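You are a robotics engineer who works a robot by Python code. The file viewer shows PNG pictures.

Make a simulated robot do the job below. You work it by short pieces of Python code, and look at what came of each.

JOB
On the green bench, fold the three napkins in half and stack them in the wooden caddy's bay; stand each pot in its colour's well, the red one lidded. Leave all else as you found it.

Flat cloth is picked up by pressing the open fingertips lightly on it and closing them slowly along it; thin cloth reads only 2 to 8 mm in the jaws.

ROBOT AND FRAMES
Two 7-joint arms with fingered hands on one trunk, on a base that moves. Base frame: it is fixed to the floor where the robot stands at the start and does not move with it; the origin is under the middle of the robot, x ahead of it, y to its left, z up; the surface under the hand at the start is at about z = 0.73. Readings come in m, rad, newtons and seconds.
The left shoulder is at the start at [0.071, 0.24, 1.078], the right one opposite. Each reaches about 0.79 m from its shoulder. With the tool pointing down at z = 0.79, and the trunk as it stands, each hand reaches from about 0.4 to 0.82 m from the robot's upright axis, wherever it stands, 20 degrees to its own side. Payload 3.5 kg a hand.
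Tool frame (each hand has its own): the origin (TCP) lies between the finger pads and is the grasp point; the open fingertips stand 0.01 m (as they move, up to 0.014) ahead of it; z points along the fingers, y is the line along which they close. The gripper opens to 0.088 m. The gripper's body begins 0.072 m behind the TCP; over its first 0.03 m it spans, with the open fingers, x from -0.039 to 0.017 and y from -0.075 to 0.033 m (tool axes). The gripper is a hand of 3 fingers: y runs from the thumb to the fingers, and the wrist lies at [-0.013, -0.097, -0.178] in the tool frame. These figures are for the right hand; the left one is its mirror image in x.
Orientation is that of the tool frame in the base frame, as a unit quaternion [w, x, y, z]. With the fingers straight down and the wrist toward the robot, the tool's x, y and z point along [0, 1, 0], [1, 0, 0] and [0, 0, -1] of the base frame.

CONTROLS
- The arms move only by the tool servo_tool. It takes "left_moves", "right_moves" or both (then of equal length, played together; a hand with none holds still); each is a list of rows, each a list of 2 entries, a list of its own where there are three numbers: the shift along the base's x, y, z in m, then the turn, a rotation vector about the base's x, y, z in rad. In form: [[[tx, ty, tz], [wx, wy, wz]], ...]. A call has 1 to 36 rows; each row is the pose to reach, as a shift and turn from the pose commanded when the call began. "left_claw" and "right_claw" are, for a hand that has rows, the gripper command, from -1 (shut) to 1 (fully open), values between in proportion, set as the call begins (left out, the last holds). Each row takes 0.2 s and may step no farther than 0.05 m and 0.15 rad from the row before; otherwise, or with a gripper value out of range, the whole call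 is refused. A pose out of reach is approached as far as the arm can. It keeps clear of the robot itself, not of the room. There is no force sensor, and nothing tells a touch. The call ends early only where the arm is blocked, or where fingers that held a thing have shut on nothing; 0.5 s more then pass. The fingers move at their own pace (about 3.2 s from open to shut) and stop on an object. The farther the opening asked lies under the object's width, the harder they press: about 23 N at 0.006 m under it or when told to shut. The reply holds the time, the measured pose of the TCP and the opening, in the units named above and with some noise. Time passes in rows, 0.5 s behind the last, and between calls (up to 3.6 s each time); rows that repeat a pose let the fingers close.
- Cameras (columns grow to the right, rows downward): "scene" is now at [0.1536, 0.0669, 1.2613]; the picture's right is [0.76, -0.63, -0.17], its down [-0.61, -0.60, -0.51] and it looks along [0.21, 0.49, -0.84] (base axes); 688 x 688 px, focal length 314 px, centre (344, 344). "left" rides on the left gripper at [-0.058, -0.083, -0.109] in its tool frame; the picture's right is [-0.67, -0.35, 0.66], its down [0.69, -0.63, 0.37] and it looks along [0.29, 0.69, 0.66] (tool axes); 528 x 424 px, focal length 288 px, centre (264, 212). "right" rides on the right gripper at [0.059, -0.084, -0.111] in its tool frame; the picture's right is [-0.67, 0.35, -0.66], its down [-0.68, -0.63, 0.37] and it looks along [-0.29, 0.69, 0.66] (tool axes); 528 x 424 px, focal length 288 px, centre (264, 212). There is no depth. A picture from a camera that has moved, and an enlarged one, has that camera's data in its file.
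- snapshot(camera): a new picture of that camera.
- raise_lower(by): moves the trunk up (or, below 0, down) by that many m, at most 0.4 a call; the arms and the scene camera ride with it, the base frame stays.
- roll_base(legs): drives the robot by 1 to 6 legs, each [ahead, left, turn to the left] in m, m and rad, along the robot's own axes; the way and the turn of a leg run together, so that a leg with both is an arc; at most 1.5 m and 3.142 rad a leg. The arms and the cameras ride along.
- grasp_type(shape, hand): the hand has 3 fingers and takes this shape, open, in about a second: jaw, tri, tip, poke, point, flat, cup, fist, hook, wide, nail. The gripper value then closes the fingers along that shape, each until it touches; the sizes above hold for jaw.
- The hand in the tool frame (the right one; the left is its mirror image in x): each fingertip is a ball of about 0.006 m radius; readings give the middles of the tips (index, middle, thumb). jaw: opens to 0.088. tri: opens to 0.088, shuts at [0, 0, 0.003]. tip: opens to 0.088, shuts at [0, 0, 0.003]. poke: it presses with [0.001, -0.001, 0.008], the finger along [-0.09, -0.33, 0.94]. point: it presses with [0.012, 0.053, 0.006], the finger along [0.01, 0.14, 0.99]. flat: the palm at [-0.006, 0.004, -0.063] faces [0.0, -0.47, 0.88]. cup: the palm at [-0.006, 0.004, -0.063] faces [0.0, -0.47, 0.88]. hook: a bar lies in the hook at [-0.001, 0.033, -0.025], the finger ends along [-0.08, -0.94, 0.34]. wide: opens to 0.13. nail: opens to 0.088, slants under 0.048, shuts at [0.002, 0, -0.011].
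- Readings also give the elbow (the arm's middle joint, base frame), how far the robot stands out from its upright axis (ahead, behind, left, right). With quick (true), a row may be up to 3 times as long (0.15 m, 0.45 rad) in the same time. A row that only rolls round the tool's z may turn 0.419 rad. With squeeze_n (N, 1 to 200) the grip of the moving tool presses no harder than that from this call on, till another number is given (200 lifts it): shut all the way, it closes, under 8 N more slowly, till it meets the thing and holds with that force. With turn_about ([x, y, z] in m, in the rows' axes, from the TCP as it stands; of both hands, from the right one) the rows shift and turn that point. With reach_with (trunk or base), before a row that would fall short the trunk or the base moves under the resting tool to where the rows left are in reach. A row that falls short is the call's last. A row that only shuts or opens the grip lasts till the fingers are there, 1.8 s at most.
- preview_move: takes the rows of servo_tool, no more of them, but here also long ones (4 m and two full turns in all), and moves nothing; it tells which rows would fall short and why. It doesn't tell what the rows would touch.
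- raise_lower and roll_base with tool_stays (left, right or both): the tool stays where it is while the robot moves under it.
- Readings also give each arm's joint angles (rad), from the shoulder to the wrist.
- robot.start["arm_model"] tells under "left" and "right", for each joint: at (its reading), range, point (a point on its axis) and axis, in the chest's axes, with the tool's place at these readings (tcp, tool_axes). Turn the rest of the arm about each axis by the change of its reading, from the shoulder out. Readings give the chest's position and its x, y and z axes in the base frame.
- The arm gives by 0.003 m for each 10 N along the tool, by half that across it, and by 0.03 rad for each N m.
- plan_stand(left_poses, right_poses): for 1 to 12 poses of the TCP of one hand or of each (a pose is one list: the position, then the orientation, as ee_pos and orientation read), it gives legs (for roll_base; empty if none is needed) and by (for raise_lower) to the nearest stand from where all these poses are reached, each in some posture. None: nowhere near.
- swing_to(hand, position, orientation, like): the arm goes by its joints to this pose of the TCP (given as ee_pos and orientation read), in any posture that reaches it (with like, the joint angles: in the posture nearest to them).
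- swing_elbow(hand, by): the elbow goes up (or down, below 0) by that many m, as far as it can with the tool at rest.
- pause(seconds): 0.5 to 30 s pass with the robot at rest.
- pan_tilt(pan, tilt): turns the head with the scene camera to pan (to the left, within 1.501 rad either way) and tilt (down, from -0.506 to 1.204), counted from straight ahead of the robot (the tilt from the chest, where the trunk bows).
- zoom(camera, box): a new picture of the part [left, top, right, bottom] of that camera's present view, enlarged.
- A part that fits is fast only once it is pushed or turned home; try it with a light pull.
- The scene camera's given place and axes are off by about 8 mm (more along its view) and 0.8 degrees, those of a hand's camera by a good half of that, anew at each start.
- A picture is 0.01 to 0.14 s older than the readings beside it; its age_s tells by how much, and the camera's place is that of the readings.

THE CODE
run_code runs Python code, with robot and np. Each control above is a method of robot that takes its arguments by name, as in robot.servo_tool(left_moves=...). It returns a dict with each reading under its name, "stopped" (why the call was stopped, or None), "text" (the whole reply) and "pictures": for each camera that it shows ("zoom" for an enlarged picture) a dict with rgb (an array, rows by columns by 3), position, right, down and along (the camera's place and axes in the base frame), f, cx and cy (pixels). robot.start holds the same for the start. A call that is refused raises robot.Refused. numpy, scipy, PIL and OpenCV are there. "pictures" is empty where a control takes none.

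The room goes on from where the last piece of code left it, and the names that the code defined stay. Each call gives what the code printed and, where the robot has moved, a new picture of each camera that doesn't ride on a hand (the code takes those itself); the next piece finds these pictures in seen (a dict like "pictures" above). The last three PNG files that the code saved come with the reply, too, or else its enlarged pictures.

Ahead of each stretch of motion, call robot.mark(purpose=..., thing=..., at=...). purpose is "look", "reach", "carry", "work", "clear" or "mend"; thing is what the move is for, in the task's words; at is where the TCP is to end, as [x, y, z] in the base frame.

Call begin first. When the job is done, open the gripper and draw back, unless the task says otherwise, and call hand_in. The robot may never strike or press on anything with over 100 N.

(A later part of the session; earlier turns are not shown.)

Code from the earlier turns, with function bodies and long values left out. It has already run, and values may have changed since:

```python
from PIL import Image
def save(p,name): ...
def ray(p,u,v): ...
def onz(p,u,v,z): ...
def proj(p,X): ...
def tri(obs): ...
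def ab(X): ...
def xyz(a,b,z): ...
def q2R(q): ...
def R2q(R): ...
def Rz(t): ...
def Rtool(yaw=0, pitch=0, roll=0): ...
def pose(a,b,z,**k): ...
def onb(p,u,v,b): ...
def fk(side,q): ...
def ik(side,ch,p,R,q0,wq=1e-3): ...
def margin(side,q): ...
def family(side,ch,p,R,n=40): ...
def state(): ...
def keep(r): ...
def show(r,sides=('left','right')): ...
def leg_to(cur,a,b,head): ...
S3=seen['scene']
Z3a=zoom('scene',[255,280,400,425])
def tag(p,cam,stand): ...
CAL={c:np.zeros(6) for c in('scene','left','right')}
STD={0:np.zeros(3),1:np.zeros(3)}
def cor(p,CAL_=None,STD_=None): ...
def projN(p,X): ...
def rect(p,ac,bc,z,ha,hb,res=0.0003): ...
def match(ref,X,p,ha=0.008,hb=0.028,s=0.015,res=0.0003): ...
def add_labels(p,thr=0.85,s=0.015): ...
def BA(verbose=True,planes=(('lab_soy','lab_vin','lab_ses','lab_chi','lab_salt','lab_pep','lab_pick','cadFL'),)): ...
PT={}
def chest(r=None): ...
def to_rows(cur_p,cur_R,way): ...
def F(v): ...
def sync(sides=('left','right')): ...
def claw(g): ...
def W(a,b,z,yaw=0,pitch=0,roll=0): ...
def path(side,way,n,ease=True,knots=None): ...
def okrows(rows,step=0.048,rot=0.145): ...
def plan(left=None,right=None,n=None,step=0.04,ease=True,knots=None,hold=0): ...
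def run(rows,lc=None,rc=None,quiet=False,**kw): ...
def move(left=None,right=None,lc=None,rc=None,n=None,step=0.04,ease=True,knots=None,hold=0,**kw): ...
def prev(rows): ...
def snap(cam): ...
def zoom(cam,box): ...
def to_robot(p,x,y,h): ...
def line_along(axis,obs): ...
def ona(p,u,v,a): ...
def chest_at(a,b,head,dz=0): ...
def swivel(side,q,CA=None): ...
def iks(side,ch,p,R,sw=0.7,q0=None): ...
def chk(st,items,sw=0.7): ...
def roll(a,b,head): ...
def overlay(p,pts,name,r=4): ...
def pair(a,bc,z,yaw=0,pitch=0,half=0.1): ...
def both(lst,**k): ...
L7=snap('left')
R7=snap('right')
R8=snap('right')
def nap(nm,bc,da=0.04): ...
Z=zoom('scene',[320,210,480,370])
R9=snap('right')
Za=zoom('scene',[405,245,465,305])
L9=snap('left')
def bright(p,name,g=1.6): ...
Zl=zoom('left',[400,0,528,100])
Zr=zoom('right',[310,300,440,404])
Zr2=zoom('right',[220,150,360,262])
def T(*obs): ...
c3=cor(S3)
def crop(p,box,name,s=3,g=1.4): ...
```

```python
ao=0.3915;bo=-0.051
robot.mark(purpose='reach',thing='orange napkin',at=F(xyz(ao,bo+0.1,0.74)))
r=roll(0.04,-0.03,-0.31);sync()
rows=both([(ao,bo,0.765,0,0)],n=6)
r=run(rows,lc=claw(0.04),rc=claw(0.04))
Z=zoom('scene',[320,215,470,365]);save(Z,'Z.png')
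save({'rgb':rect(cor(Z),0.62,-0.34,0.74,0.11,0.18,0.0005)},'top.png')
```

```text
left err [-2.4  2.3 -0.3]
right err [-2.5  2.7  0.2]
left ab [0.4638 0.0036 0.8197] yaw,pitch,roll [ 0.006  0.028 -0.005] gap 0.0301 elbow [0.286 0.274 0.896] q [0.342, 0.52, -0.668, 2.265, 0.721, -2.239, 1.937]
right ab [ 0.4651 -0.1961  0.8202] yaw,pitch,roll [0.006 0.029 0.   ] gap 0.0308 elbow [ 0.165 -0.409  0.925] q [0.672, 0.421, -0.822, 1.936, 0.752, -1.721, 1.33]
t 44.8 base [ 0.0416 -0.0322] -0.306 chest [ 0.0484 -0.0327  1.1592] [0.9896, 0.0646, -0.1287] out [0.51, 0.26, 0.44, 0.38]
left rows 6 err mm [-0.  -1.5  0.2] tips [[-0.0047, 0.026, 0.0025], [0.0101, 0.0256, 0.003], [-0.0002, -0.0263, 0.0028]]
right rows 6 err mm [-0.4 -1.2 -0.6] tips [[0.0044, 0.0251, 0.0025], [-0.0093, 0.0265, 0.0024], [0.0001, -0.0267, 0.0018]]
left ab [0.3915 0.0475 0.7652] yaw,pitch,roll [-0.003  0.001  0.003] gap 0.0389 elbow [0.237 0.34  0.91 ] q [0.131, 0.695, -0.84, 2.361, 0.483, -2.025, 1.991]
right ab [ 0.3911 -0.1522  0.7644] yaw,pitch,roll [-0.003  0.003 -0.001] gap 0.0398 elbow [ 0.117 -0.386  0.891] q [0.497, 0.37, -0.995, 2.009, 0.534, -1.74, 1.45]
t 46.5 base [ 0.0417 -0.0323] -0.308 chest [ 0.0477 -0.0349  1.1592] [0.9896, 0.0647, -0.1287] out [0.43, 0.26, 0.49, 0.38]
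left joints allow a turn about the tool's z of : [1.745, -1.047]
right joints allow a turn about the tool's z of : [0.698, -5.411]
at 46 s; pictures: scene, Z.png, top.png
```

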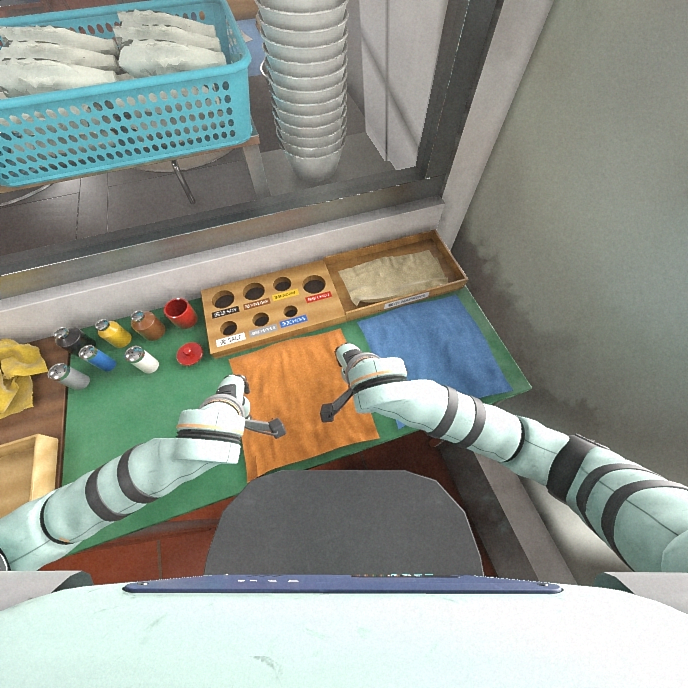

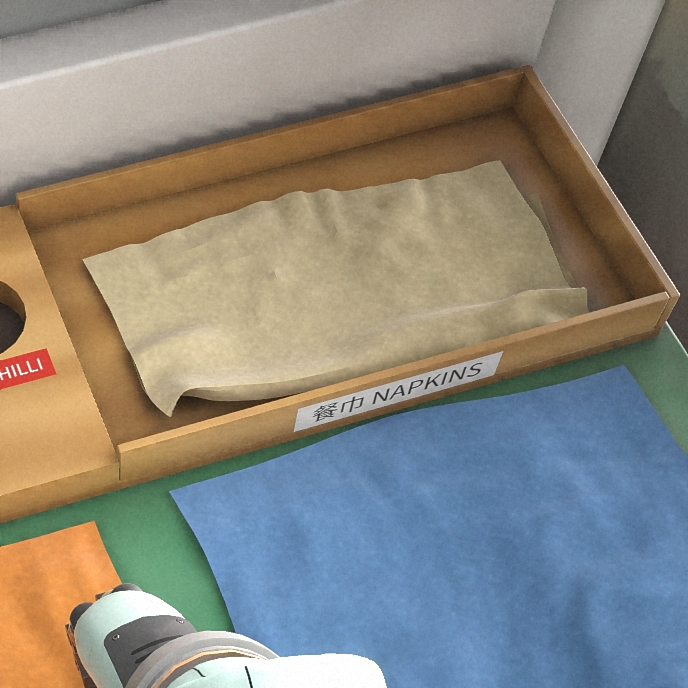

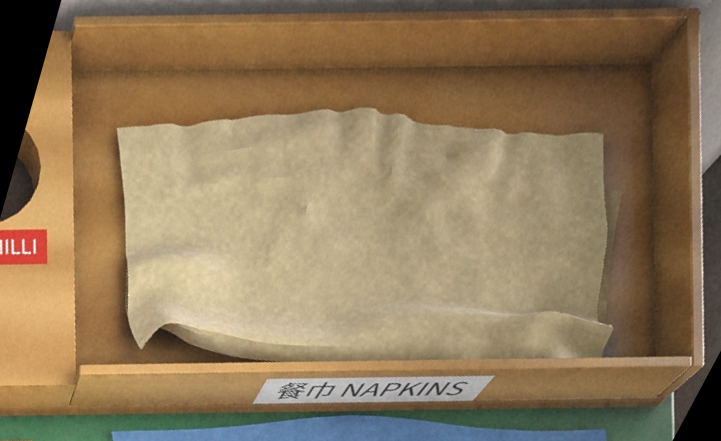

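```python
Z5=zoom('scene',[200,270,360,430])
print(add_labels(Z5))
BA(verbose=False);print(STD,CAL)
for k in PT:
    if k.startswith(('orange','blueF','blueN')): print(k,ab(PT[k]))
Z5b=zoom('scene',[210,300,400,490])
im=rect(cor(Z5b),0.39,-0.05,0.731,0.15,0.15,0.0004);save({'rgb':im},'top.png')
```

```text
[('soy', 0.98), ('vin', 0.98), ('ses', 0.97), ('chi', 0.99), ('salt', 0.98), ('pep', 0.97), ('pick', 0.98)]
{0: array([0., 0., 0.]), 1: array([-0.0009,  0.0013, -0.0002]), 2: array([ 0., -0.,  0.]), 3: array([ 0.0007, -0.0003,  0.0012])} {'scene': array([-0.0113, -0.0015, -0.0024,  0.001 , -0.0072, -0.0001]), 'left': array([-0.0032, -0.0029, -0.0032, -0.0009,  0.0013, -0.0116]), 'right': array([-0.0024, -0.0045, -0.0043, -0.0016, -0.0029, -0.0013])}
orangeFL [0.5151 0.0734 0.731 ]
orangeFR [ 0.5166 -0.1775  0.7295]
orangeNR [ 0.2624 -0.1753  0.7346]
orangeNL [0.2616 0.0756 0.7313]
blueFL [ 0.521  -0.2186  0.7293]
blueFR [ 0.5202 -0.4683  0.7322]
blueNR [ 0.2681 -0.465   0.7357]
blueNL [ 0.268  -0.2175  0.7295]
at 46 s; pictures: top.png
```

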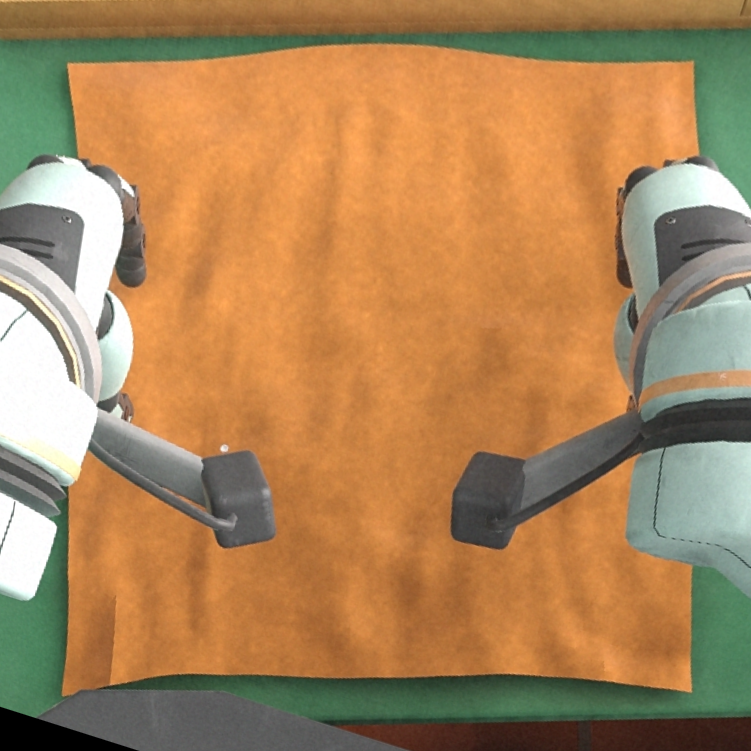

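```python
ao=0.3895;bo=-0.051
r=run(both([(ao,bo,0.738,0,0)],n=5))
robot.mark(purpose='work',thing='orange napkin',at=F(xyz(ao,bo+0.1,0.74)))
r=run(both([(ao,bo,0.7382,0,0)],n=1,hold=7),lc=-1,rc=-1)
Z5b=zoom('scene',[210,300,400,490])
im=rect(cor(Z5b),0.39,-0.05,0.731,0.15,0.15,0.0004);save({'rgb':im},'top.png')
L5=zoom('left',[160,120,410,380]);R5=zoom('right',[120,120,370,380]);save(L5,'a.png');save(R5,'b.png')
```

```text
left rows 5 err mm [-0.4 -2.   2.4] tips [[-0.0047, 0.026, 0.0025], [0.0095, 0.0258, 0.0026], [-0.0002, -0.0263, 0.0028]]
right rows 5 err mm [-0.2 -1.6  2. ] tips [[0.0044, 0.0251, 0.0025], [-0.0093, 0.0265, 0.0024], [0.0001, -0.0267, 0.0018]]
left ab [0.3891 0.047  0.7404] yaw,pitch,roll [-0.005  0.003  0.002] gap 0.0394 elbow [0.239 0.342 0.913] q [0.141, 0.712, -0.902, 2.285, 0.405, -1.922, 2.007]
right ab [ 0.3893 -0.1526  0.74  ] yaw,pitch,roll [-0.003  0.004  0.001] gap 0.0405 elbow [ 0.112 -0.388  0.891] q [0.485, 0.38, -1.033, 1.946, 0.463, -1.634, 1.44]
t 47.9 base [ 0.0417 -0.0323] -0.308 chest [ 0.0466 -0.0348  1.1599] [0.9898, 0.0648, -0.1271] out [0.43, 0.26, 0.49, 0.38]
left joints allow a turn about the tool's z of : [5.934, -1.047]
right joints allow a turn about the tool's z of : [0.873, -5.411]
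left rows 8 err mm [-0.3 -1.8  2.9] tips [[-0.0059, 0.0005, 0.003], [0.0087, 0.0097, 0.0027], [-0.0001, -0.0065, 0.0036]]
!! resync left
right rows 8 err mm [ 0.3 -1.7  2.3] tips [[0.0047, 0.0026, 0.004], [-0.0095, 0.0009, 0.0026], [0.0, -0.005, 0.0032]]
!! resync right
STOPPED stopped in row 1 (left hand): the held thing left the tool; the commanded pose is now the measured one
left ab [0.3892 0.0472 0.7411] yaw,pitch,roll [-0.003  0.001  0.003] gap 0.0 elbow [0.239 0.342 0.912] q [0.138, 0.712, -0.897, 2.29, 0.41, -1.927, 2.005]
right ab [ 0.3898 -0.1527  0.7405] yaw,pitch,roll [-0.003 -0.     0.   ] gap 0.0 elbow [ 0.112 -0.388  0.89 ] q [0.487, 0.379, -1.028, 1.948, 0.473, -1.642, 1.436]
t 50.7 base [ 0.0417 -0.0323] -0.308 chest [ 0.0476 -0.0351  1.1596] [0.9896, 0.0647, -0.1283] out [0.41, 0.26, 0.49, 0.38]
left joints allow a turn about the tool's z of : [5.934, -1.047]
right joints allow a turn about the tool's z of : [0.873, -5.411]
stopped in row 1 (left hand) : the held thing left the tool; the commanded pose is now the measured one
at 51 s; pictures: scene, top.png, a.png, b.png
```

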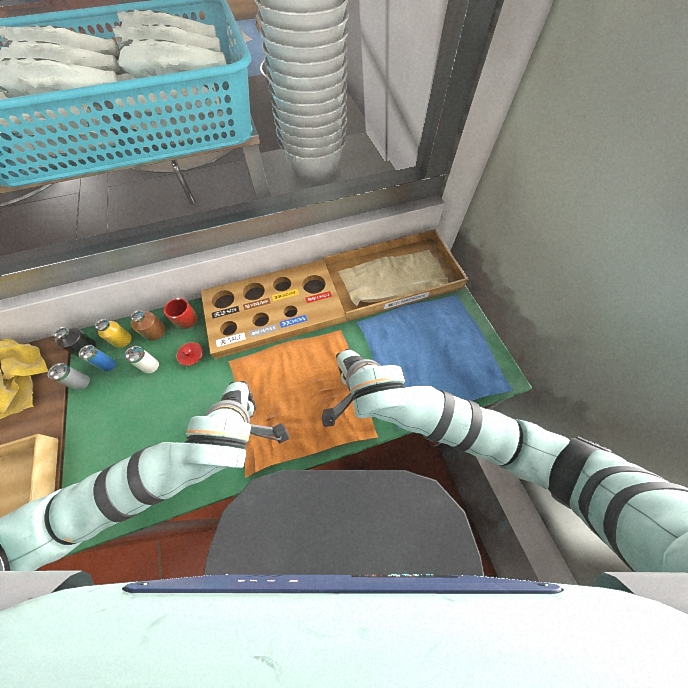

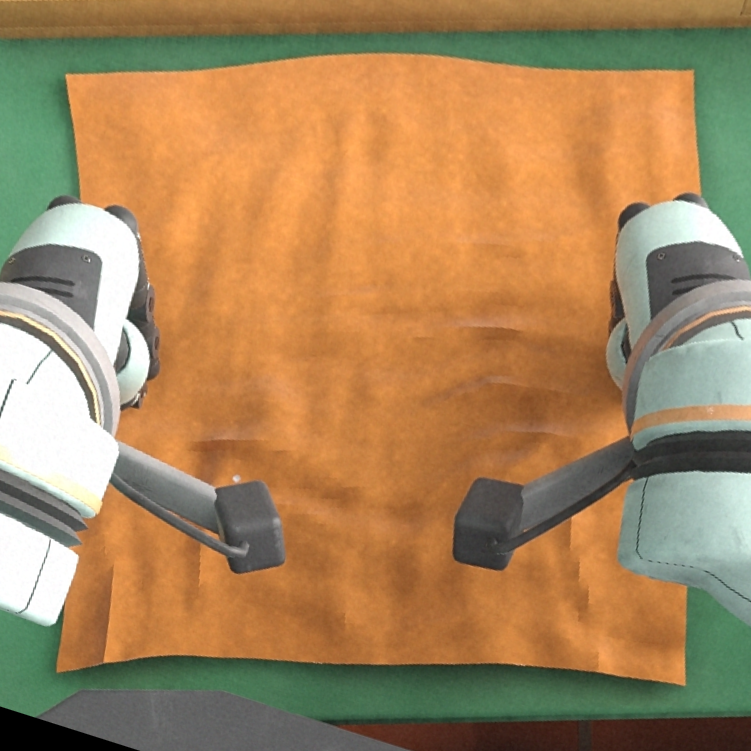

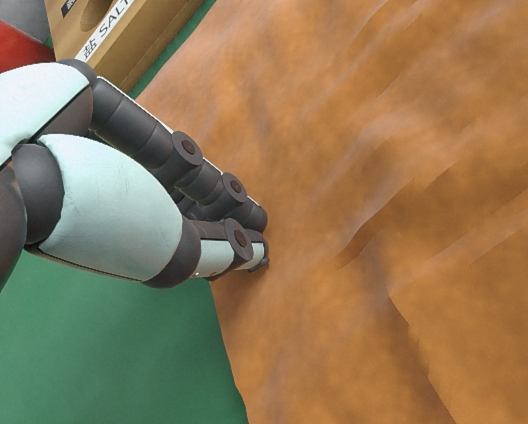

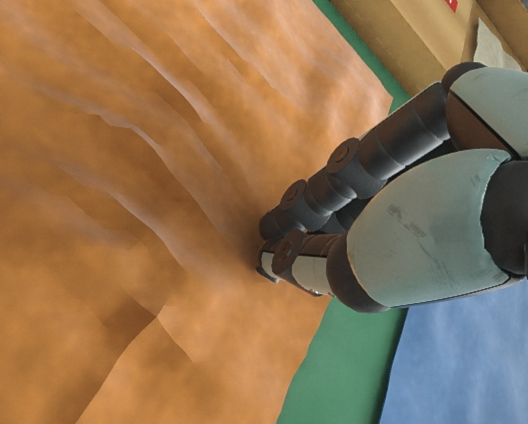

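```python
robot.mark(purpose='mend',thing='orange napkin',at=F(xyz(ao,bo+0.1,0.74)))
r=run(both([(ao,bo,0.752,0,0)],n=2),quiet=True)
rows=both([(0.39,bo,0.752,0,0)],n=1,hold=0)
r=run(rows,lc=claw(0.06),rc=claw(0.06))
Z5b=zoom('scene',[210,300,400,490])
im=rect(cor(Z5b),0.39,-0.05,0.731,0.15,0.15,0.0004);save({'rgb':im},'top.png')
```

```text
left joints allow a turn about the tool's z of : [1.92, -1.047]
right joints allow a turn about the tool's z of : [0.873, -5.411]
left rows 1 err mm [ 0.   0.1 -1.1] tips [[-0.0063, 0.0364, 0.0041], [0.0102, 0.0357, 0.0042], [0.0011, -0.0375, 0.0021]]
right rows 1 err mm [-0.4 -0.3 -1.1] tips [[0.0048, 0.0365, 0.0032], [-0.0091, 0.036, 0.0032], [-0.0012, -0.0367, 0.0029]]
left ab [0.39   0.0491 0.7509] yaw,pitch,roll [-0.003  0.001  0.003] gap 0.059 elbow [0.237 0.343 0.912] q [0.131, 0.71, -0.873, 2.321, 0.436, -1.96, 1.997]
right ab [ 0.3896 -0.1513  0.7509] yaw,pitch,roll [-0.003 -0.001  0.002] gap 0.0601 elbow [ 0.113 -0.385  0.89 ] q [0.485, 0.37, -1.011, 1.976, 0.497, -1.686, 1.436]
t 53.0 base [ 0.0417 -0.0323] -0.308 chest [ 0.0478 -0.035   1.1596] [0.9896, 0.0647, -0.1284] out [0.43, 0.26, 0.49, 0.38]
left joints allow a turn about the tool's z of : [1.92, -1.047]
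right joints allow a turn about the tool's z of : [0.873, -5.411]
at 53 s; pictures: scene, top.png
```

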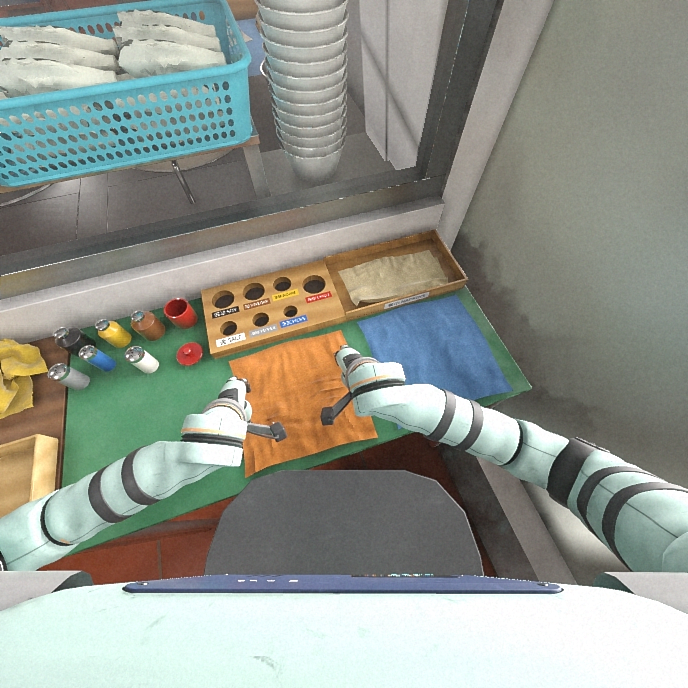

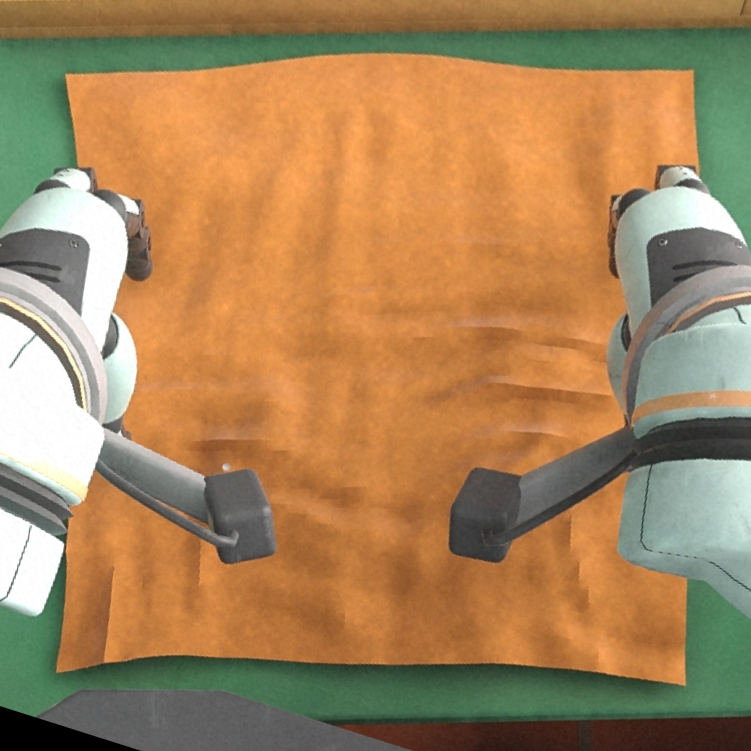

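```python
robot.mark(purpose='work',thing='orange napkin',at=F(xyz(0.39,bo+0.1,0.74)))
r=run(both([(0.39,bo,0.7372,0,0)],n=3))
r=run(both([(0.39,bo,0.7378,0,0)],n=2,hold=10),lc=-1,rc=-1)
Z5b=zoom('scene',[210,300,400,490])
im=rect(cor(Z5b),0.39,-0.05,0.731,0.15,0.15,0.0004);save({'rgb':im},'top.png')
L5=zoom('left',[160,120,410,380]);R5=zoom('right',[120,120,370,380]);save(L5,'a.png');save(R5,'b.png')
```

```text
left rows 3 err mm [ 0.7 -0.2  2.8] tips [[-0.0055, 0.0356, 0.0034], [0.0095, 0.0352, 0.0033], [0.0001, -0.0368, 0.0032]]
right rows 3 err mm [ 0.2 -0.2  2.5] tips [[0.0048, 0.0365, 0.0032], [-0.0091, 0.036, 0.0032], [-0.0012, -0.0367, 0.0029]]
left ab [0.3907 0.0488 0.74  ] yaw,pitch,roll [-0.003  0.002  0.001] gap 0.0607 elbow [0.238 0.343 0.913] q [0.134, 0.714, -0.89, 2.283, 0.403, -1.909, 1.995]
right ab [ 0.3902 -0.1512  0.7397] yaw,pitch,roll [-0.003  0.003 -0.001] gap 0.0598 elbow [ 0.111 -0.386  0.89 ] q [0.483, 0.372, -1.028, 1.939, 0.463, -1.634, 1.431]
t 54.0 base [ 0.0417 -0.0323] -0.308 chest [ 0.0463 -0.035   1.1599] [0.9898, 0.0647, -0.127] out [0.43, 0.26, 0.49, 0.38]
left joints allow a turn about the tool's z of : [5.934, -1.047]
right joints allow a turn about the tool's z of : [0.873, -5.411]
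left rows 12 err mm [1.1 0.1 3.2] tips [[-0.0043, 0.011, 0.0036], [0.0091, 0.0061, -0.0003], [-0.0039, 0.001, -0.001]]
right rows 12 err mm [0.5 0.6 1.9] tips [[0.0055, 0.0076, 0.0033], [-0.0084, 0.0129, 0.0021], [0.0015, -0.0019, -0.0006]]
left ab [0.3911 0.0491 0.741 ] yaw,pitch,roll [-0.003  0.007  0.   ] gap 0.0066 elbow [0.238 0.343 0.913] q [0.133, 0.714, -0.89, 2.286, 0.398, -1.911, 1.997]
right ab [ 0.3905 -0.1504  0.7397] yaw,pitch,roll [0.    0.003 0.002] gap 0.0101 elbow [ 0.112 -0.386  0.89 ] q [0.483, 0.372, -1.026, 1.939, 0.464, -1.632, 1.429]
t 59.0 base [ 0.0417 -0.0323] -0.308 chest [ 0.0464 -0.0344  1.1597] [0.9898, 0.0647, -0.1271] out [0.42, 0.26, 0.49, 0.38]
left joints allow a turn about the tool's z of : [5.934, -1.047]
right joints allow a turn about the tool's z of : [0.873, -5.411]
at 59 s; pictures: scene, top.png, a.png, b.png
```

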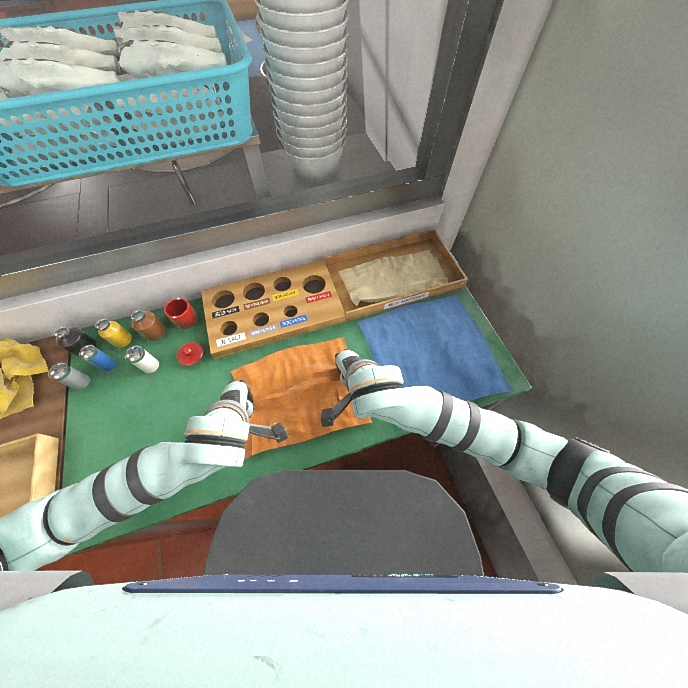

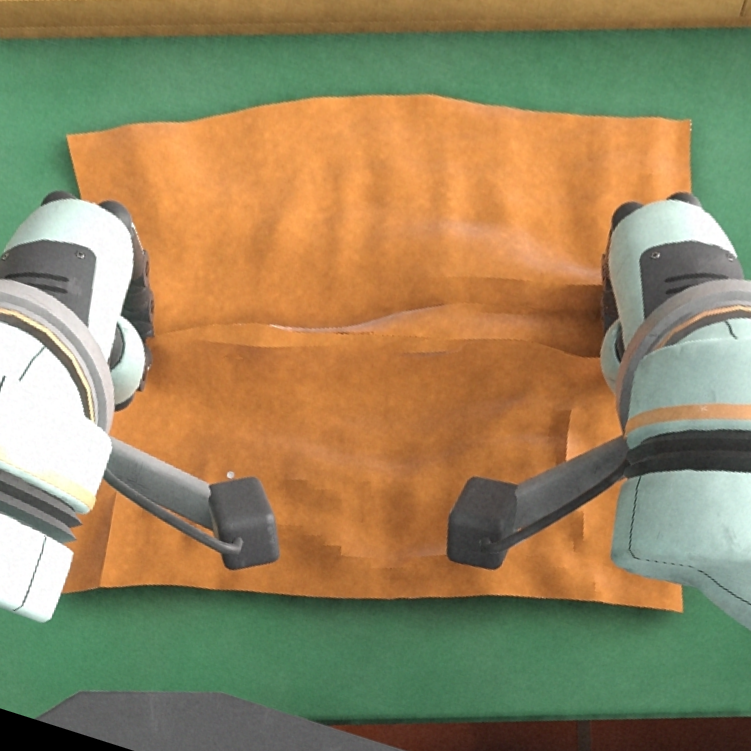

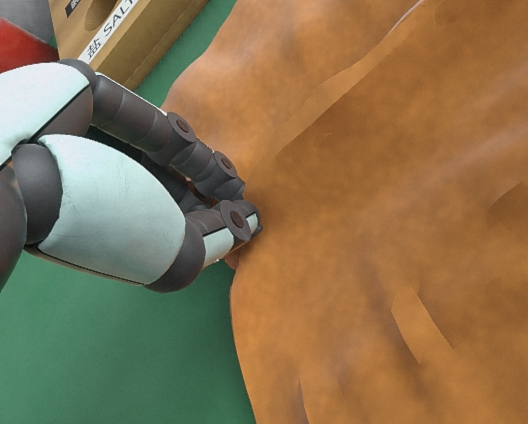

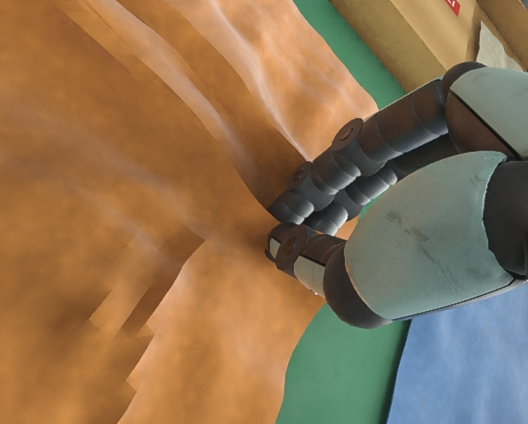

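```python
bc=-0.336
rows=both([(0.393,bo,0.785,0,0.02),(0.425,bo-0.025,0.843,0,0.08),(0.53,bo-0.13,0.885,0,0.3),(0.688,bc,0.872,0,0.52)],n=20)
prev(rows)
for a,z,p in [(0.688,0.872,0.52),(0.62,0.79,0.58),(0.592,0.767,0.6),(0.56,0.80,0.5)]:
    q,e,pts=iks('right',chest(),xyz(a,bc-0.1,z),Rtool(pitch=p),1.05);print(a,np.round(q,2),round(e,4),np.round(ab(pts[3]),3))
    q,e,pts=iks('left',chest(),xyz(a,bc+0.1,z),Rtool(pitch=p),1.0);print(a,np.round(q,2),round(e,4),np.round(ab(pts[3]),3),np.round(ab(pts[5]),3))
```

```text
every row is in reach
left fingertips at the last pose, as now bent (base frame): [[0.74, 0.032, 0.873], [0.727, 0.042, 0.874], [0.729, 0.029, 0.872]]
right fingertips at the last pose, as now bent (base frame): [[0.806, -0.146, 0.872], [0.815, -0.157, 0.876], [0.798, -0.154, 0.871]]
0.688 [ 1.02  0.56 -0.71  0.93  0.84 -0.38  0.34] 0.0 [ 0.231 -0.447  1.018]
0.688 [ 1.2   0.07 -0.97  0.87  0.17 -1.45  1.93] 0.0 [0.399 0.036 1.02 ] [ 0.516 -0.223  0.978]
0.62 [ 0.74  0.6  -0.69  1.11  0.25 -0.21  0.74] 0.0 [ 0.165 -0.459  0.962]
0.62 [ 1.04  0.   -1.14  0.89  0.03 -1.54  2.19] 0.0 [0.364 0.039 0.974] [ 0.441 -0.223  0.886]
0.592 [ 0.64  0.61 -0.67  1.17 -0.09 -0.16  1.03] 0.0 [ 0.138 -0.461  0.947]
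0.592 [ 0.99 -0.03 -1.21  0.89  0.01 -1.6   2.29] 0.0 [0.351 0.038 0.961] [ 0.412 -0.223  0.859]
0.56 [ 0.57  0.72 -0.6   1.45  0.44 -0.45  0.68] 0.0 [ 0.108 -0.485  0.955]
0.56 [ 1.01  0.06 -1.21  1.18  0.27 -1.84  2.27] 0.0 [0.369 0.058 0.966] [ 0.39  -0.223  0.91 ]
at 59 s; pictures: scene
```

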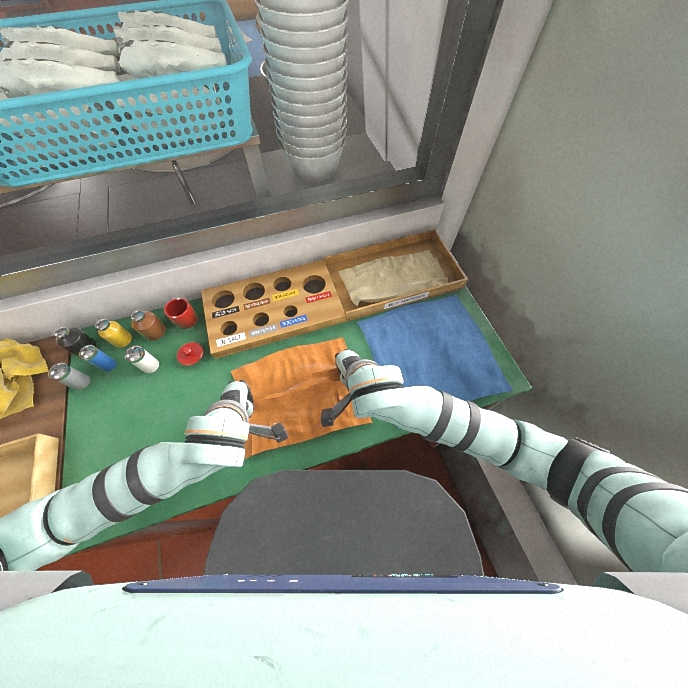

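```python
rows=both([(0.393,bo,0.785,0,0.02),(0.425,bo-0.025,0.843,0,0.08),(0.53,bo-0.13,0.885,0,0.3),(0.688,bc,0.872,0,0.45)],n=22)
robot.mark(purpose='work',thing='orange napkin',at=F(xyz(0.688,bc+0.1,0.872)))
r=run(rows)
L7=snap('left');R7=snap('right');save(L7,'L7.png');save(R7,'R7.png')
Z=zoom('scene',[290,170,490,370]);save(Z,'Z.png')
```

```text
left rows 22 err mm [ 0.7  0.3 -1.1] tips [[-0.0054, 0.0111, 0.005], [0.0084, 0.0014, -0.0007], [-0.0045, 0.0014, 0.0005]]
right rows 22 err mm [ 0.1 -0.8 -1.8] tips [[0.0047, 0.0069, 0.0041], [-0.0084, 0.0119, 0.0027], [0.0004, -0.0029, 0.0003]]
left ab [ 0.6887 -0.2357  0.8709] yaw,pitch,roll [-0.004  0.446  0.005] gap 0.0002 elbow [0.409 0.041 1.027] q [1.222, 0.106, -0.986, 0.918, 0.304, -1.497, 1.909]
right ab [ 0.6881 -0.4368  0.8702] yaw,pitch,roll [-0.003  0.448 -0.002] gap 0.0062 elbow [ 0.236 -0.457  1.033] q [1.066, 0.613, -0.813, 0.965, 0.883, -0.459, 0.445]
t 64.6 base [ 0.0417 -0.0323] -0.308 chest [ 0.05   -0.0374  1.1597] [0.9893, 0.0649, -0.1307] out [0.78, 0.26, 0.3, 0.42]
left joints allow a turn about the tool's z of : [1.222, -0.349]
right joints allow a turn about the tool's z of : [1.571, 0.0]
at 65 s; pictures: scene, L7.png, R7.png, Z.png
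```

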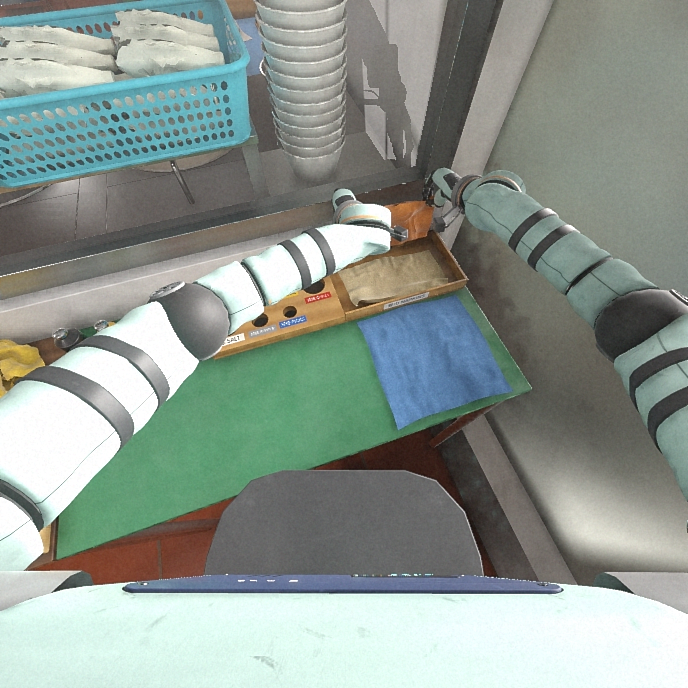

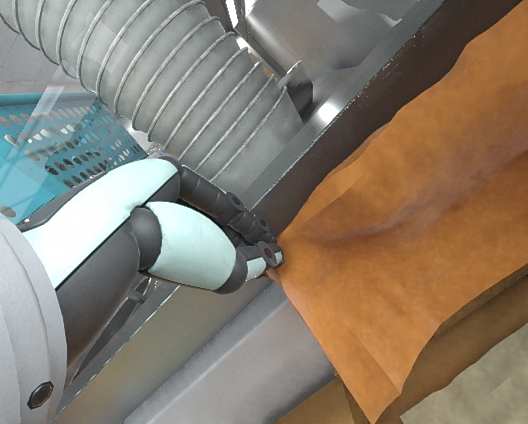

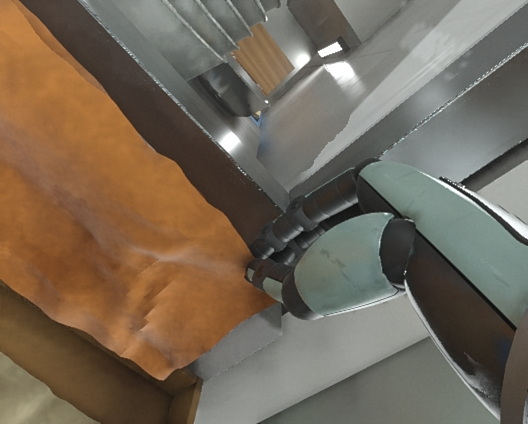

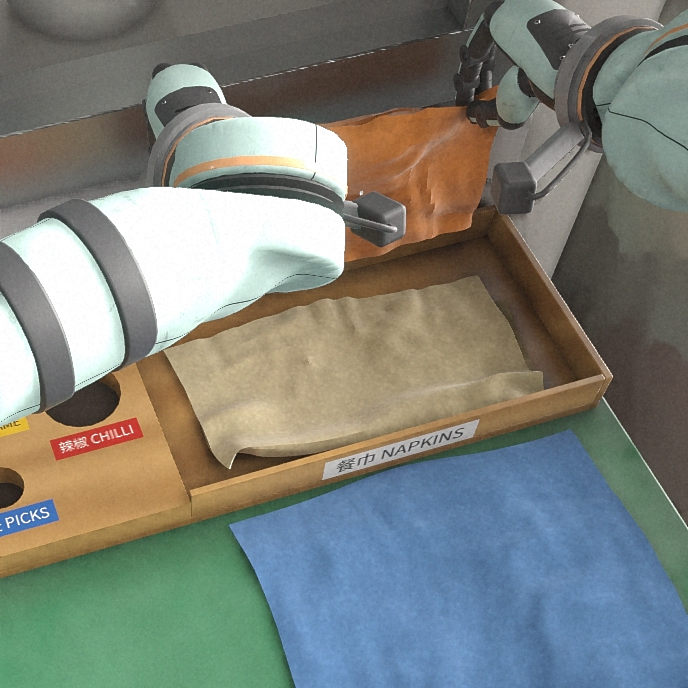

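```python
T((R7,165,380),(Z,472,228))
print([ab(onb(cor(L7),375,424,b)) for b in (-0.215,-0.225,-0.235,-0.245)])
print([ab(ona(cor(L7),470,300,a)) for a in (0.68,0.69,0.70)])
print([ab(ona(cor(Z),360,258,a)) for a in (0.68,0.69,0.70)])
crop(L7,(240,180,528,424),'a.png')
rows=both([(0.685,bc,0.836,0,0.45),(0.655,bc,0.821,0,0.45),(0.622,bc,0.795,0,0.45),(0.592,bc,0.764,0,0.45)],n=14)
prev(rows)
```

```text
[ 0.685  -0.4582  0.7689] 0.4
[array([ 0.6475, -0.215 ,  0.78  ]), array([ 0.6364, -0.225 ,  0.7991]), array([ 0.6253, -0.235 ,  0.8181]), array([ 0.6141, -0.245 ,  0.8372])]
[array([ 0.68  , -0.2937,  0.7731]), array([ 0.69  , -0.2934,  0.7599]), array([ 0.7   , -0.2931,  0.7467])]
[array([ 0.68  , -0.3686,  0.7713]), array([ 0.69  , -0.3743,  0.76  ]), array([ 0.7   , -0.3801,  0.7487])]
every row is in reach
left fingertips at the last pose, as now bent (base frame): [[0.651, -0.003, 0.763], [0.635, 0.005, 0.764], [0.64, -0.006, 0.764]]
right fingertips at the last pose, as now bent (base frame): [[0.717, -0.181, 0.762], [0.725, -0.193, 0.766], [0.708, -0.189, 0.762]]
at 65 s; pictures: scene, a.png
```

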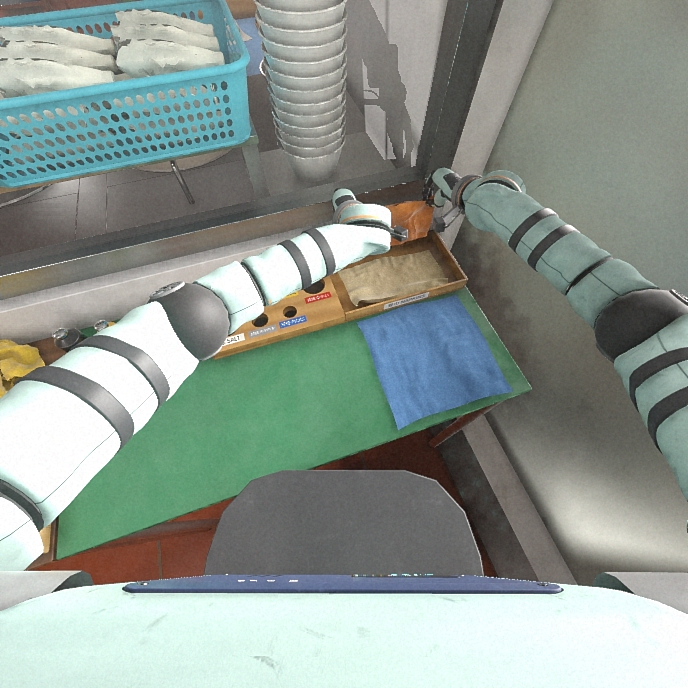

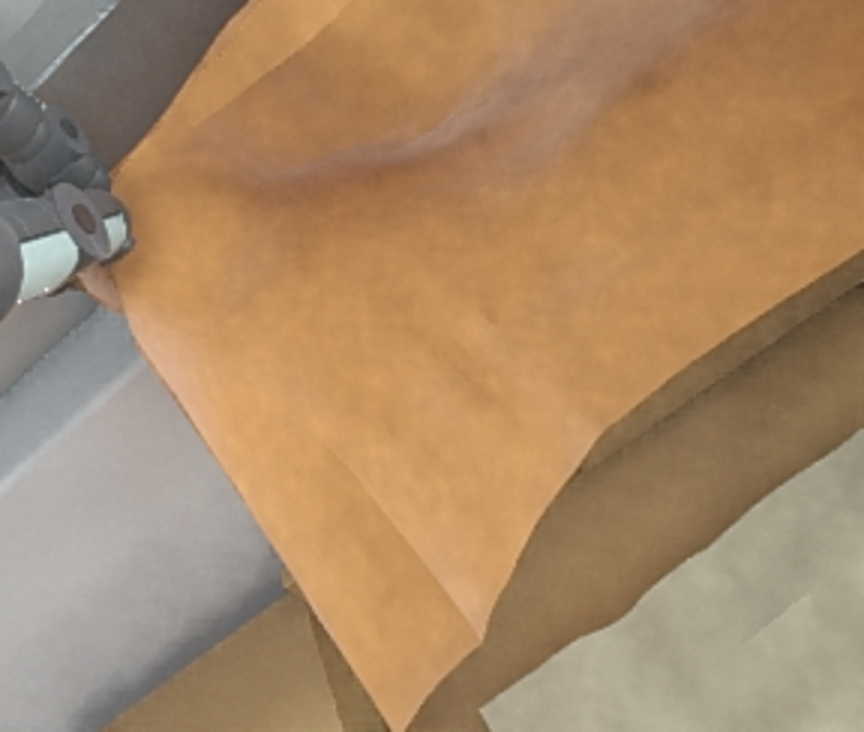

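```python
robot.mark(purpose='carry',thing='orange napkin',at=F(xyz(0.59,bc+0.1,0.764)))
rows=both([(0.688,bc,0.840,0,0.45),(0.658,bc,0.830,0,0.45),(0.630,bc,0.816,0,0.45),(0.606,bc,0.793,0,0.45),(0.590,bc,0.765,0,0.45)],n=16)
r=run(rows)
L8=snap('left');R8=snap('right');save(L8,'L8.png');save(R8,'R8.png')
Z=zoom('scene',[320,215,470,365]);save(Z,'Z.png')
```

```text
left rows 16 err mm [ 0.  -0.1 -1.3] tips [[-0.0054, 0.0111, 0.005], [0.0084, 0.0014, -0.0007], [-0.0045, 0.0014, 0.0005]]
right rows 16 err mm [ 0.4 -0.  -0.3] tips [[0.0047, 0.0069, 0.0041], [-0.0084, 0.0119, 0.0027], [0.0004, -0.0029, 0.0003]]
left ab [ 0.59   -0.2361  0.7637] yaw,pitch,roll [-0.004  0.446  0.005] gap 0.0002 elbow [0.362 0.048 0.962] q [0.99, 0.014, -1.134, 0.988, 0.148, -1.609, 2.162]
right ab [ 0.5904 -0.436   0.7647] yaw,pitch,roll [-0.003  0.448 -0.002] gap 0.0062 elbow [ 0.145 -0.464  0.952] q [0.661, 0.623, -0.634, 1.232, 0.524, -0.391, 0.534]
t 69.4 base [ 0.0417 -0.0323] -0.308 chest [ 0.0491 -0.0375  1.1593] [0.9893, 0.0649, -0.1304] out [0.68, 0.26, 0.31, 0.46]
left joints allow a turn about the tool's z of : [1.92, -0.524]
right joints allow a turn about the tool's z of : [2.443, -0.175]
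at 69 s; pictures: scene, L8.png, R8.png, Z.png
```

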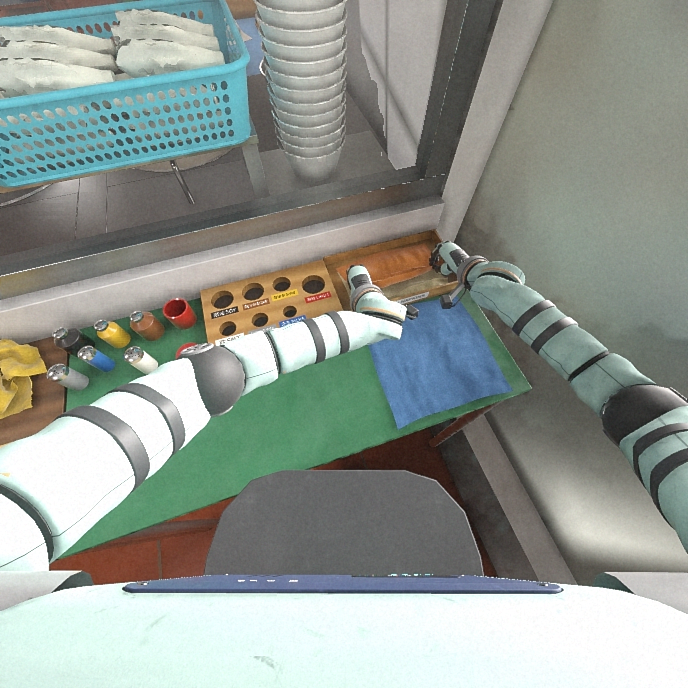

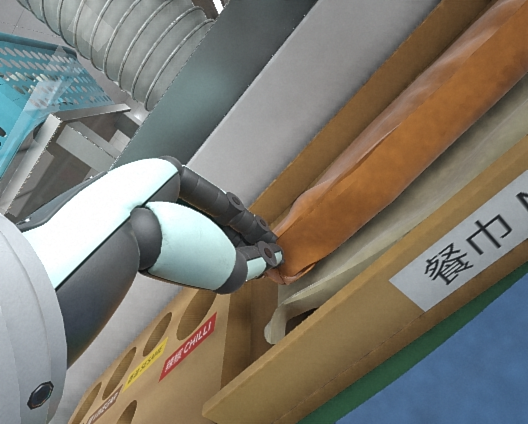

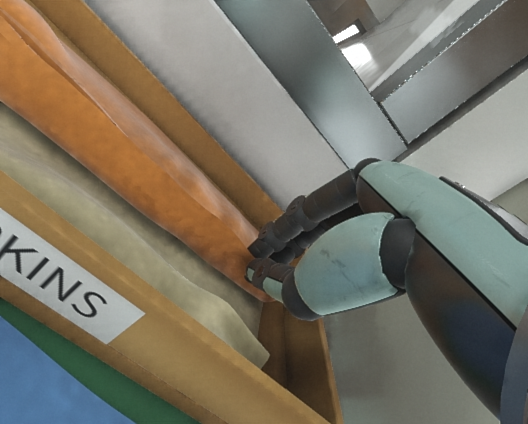

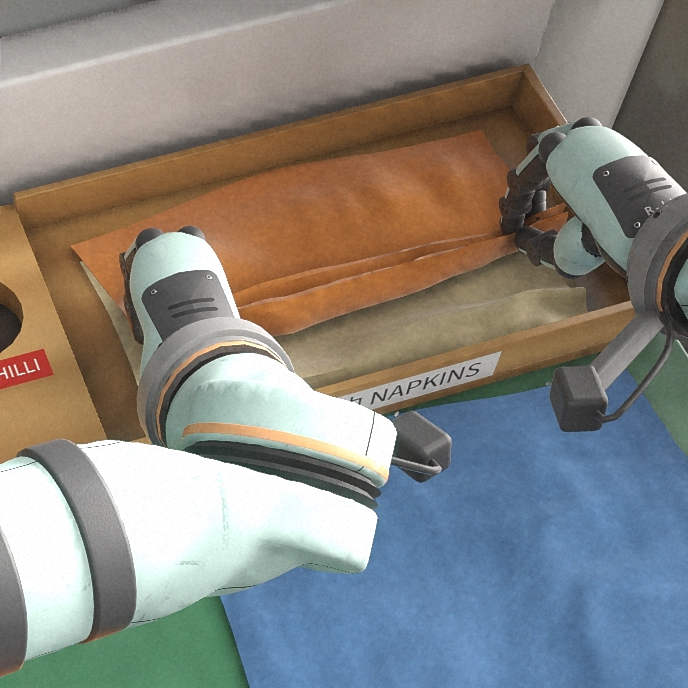

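```python
robot.mark(purpose='clear',thing='orange napkin',at=F(xyz(0.50,bc+0.1,0.80)))
rows=both([(0.577,bc,0.765,0,0.22),(0.557,bc,0.778,0,0.05),(0.52,bc,0.797,0,0.0),(0.47,-0.340,0.80,0,0)],n=12)
z0=[[0.,0.,0.],[0.,0.,0.]]
rows={s:[[[0.,0.,-0.001],[0.,0.,0.]]]*2+rw for s,rw in rows.items()}
print({s:okrows(rw) for s,rw in rows.items()})
for a,z,p in [(0.557,0.778,0.05),(0.47,0.80,0),(0.394,0.74,0),(0.42,0.85,0.08)]:
    q,e,pts=iks('right',chest(),xyz(a,-0.44,z),Rtool(pitch=p),1.05);print(a,np.round(q,2),round(e,4),np.round(ab(pts[3]),3))
r=run(rows,lc=claw(0.022),rc=claw(0.022))
L8=snap('left');R8=snap('right');save(L8,'L8.png');save(R8,'R8.png')
Z=zoom('scene',[320,215,470,365]);save(Z,'Z.png')
```

```text
{'left': np.True_, 'right': np.True_}
0.557 [ 0.78  0.68 -0.65  1.29  1.02 -0.99  0.51] 0.0 [ 0.167 -0.482  0.981]
0.47 [ 0.54  0.82 -0.5   1.7   1.05 -1.22  0.66] 0.0 [ 0.091 -0.51   0.971]
0.394 [ 0.25  0.82 -0.42  1.82  0.91 -1.09  0.58] 0.0 [ 0.014 -0.497  0.943]
0.42 [ 0.35  0.92 -0.32  2.    1.08 -1.29  0.73] 0.0 [ 0.034 -0.524  0.975]
left rows 14 err mm [ 0.5  0.5 -1.3] tips [[-0.0042, 0.0174, 0.004], [0.0092, 0.0176, 0.0046], [0.0002, -0.0183, 0.0037]]
right rows 14 err mm [-0.   0.1 -1. ] tips [[0.005, 0.0171, 0.0032], [-0.0096, 0.0172, 0.0034], [0.0001, -0.0179, 0.0034]]
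left ab [ 0.4705 -0.2395  0.7987] yaw,pitch,roll [-0.003  0.006  0.002] gap 0.0218 elbow [0.339 0.058 0.937] q [0.853, -0.019, -0.911, 1.424, 0.649, -2.126, 2.115]
right ab [ 0.47   -0.4399  0.799 ] yaw,pitch,roll [0.005 0.005 0.003] gap 0.0222 elbow [ 0.102 -0.541  1.029] q [0.698, 1.023, -0.812, 1.721, 1.056, -0.998, 0.817]
t 72.7 base [ 0.0417 -0.0323] -0.308 chest [ 0.0485 -0.0377  1.1596] [0.9894, 0.065, -0.1297] out [0.59, 0.26, 0.31, 0.54]
left joints allow a turn about the tool's z of : [2.793, -0.349]
right joints allow a turn about the tool's z of : [1.92, -2.269]
at 73 s; pictures: scene, L8.png, R8.png, Z.png
```

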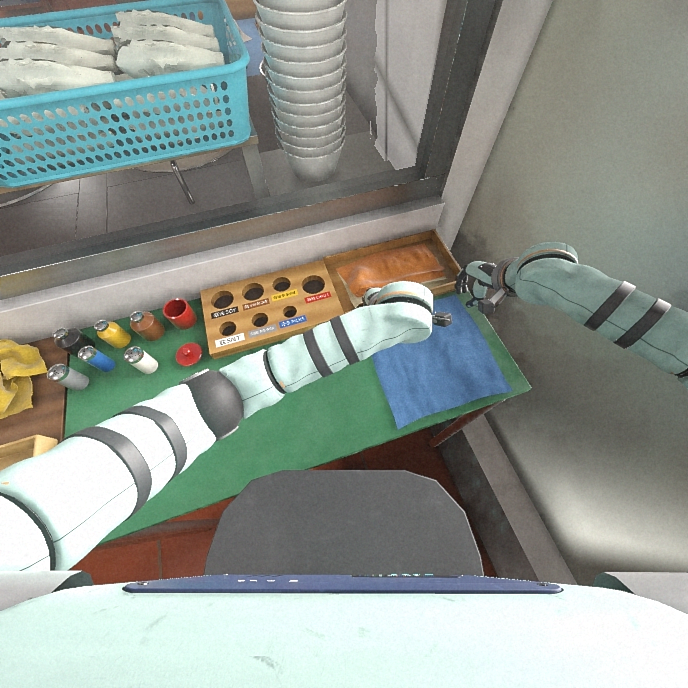

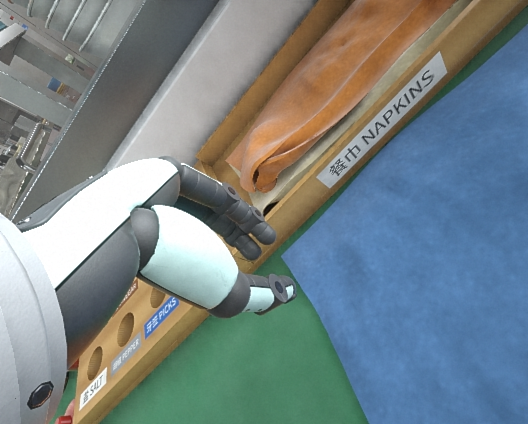

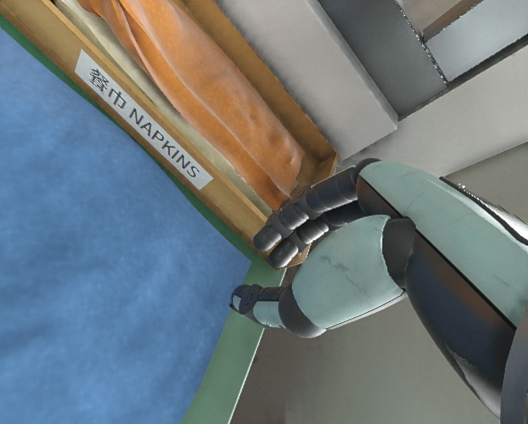

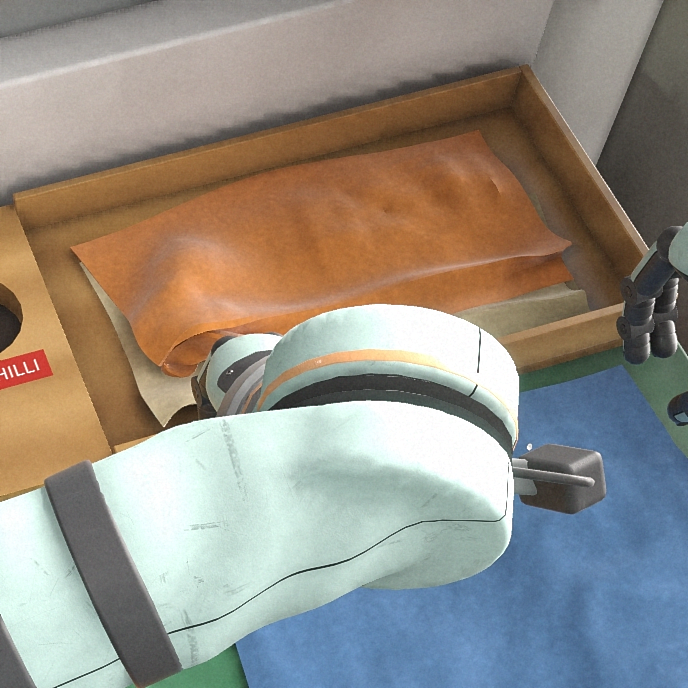

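```python
Zl=zoom('left',[200,90,350,210]);bright(Zl,'a.png',1.3)
Zr=zoom('right',[190,90,340,230]);bright(Zr,'b.png',1.3)
Zs=zoom('scene',[328,255,388,315]);save(Zs,'c.png')
print(swivel('right',state()['right_joint angles']))
```

```text
1.3766200635520727
at 73 s; pictures: a.png, b.png, c.png
```

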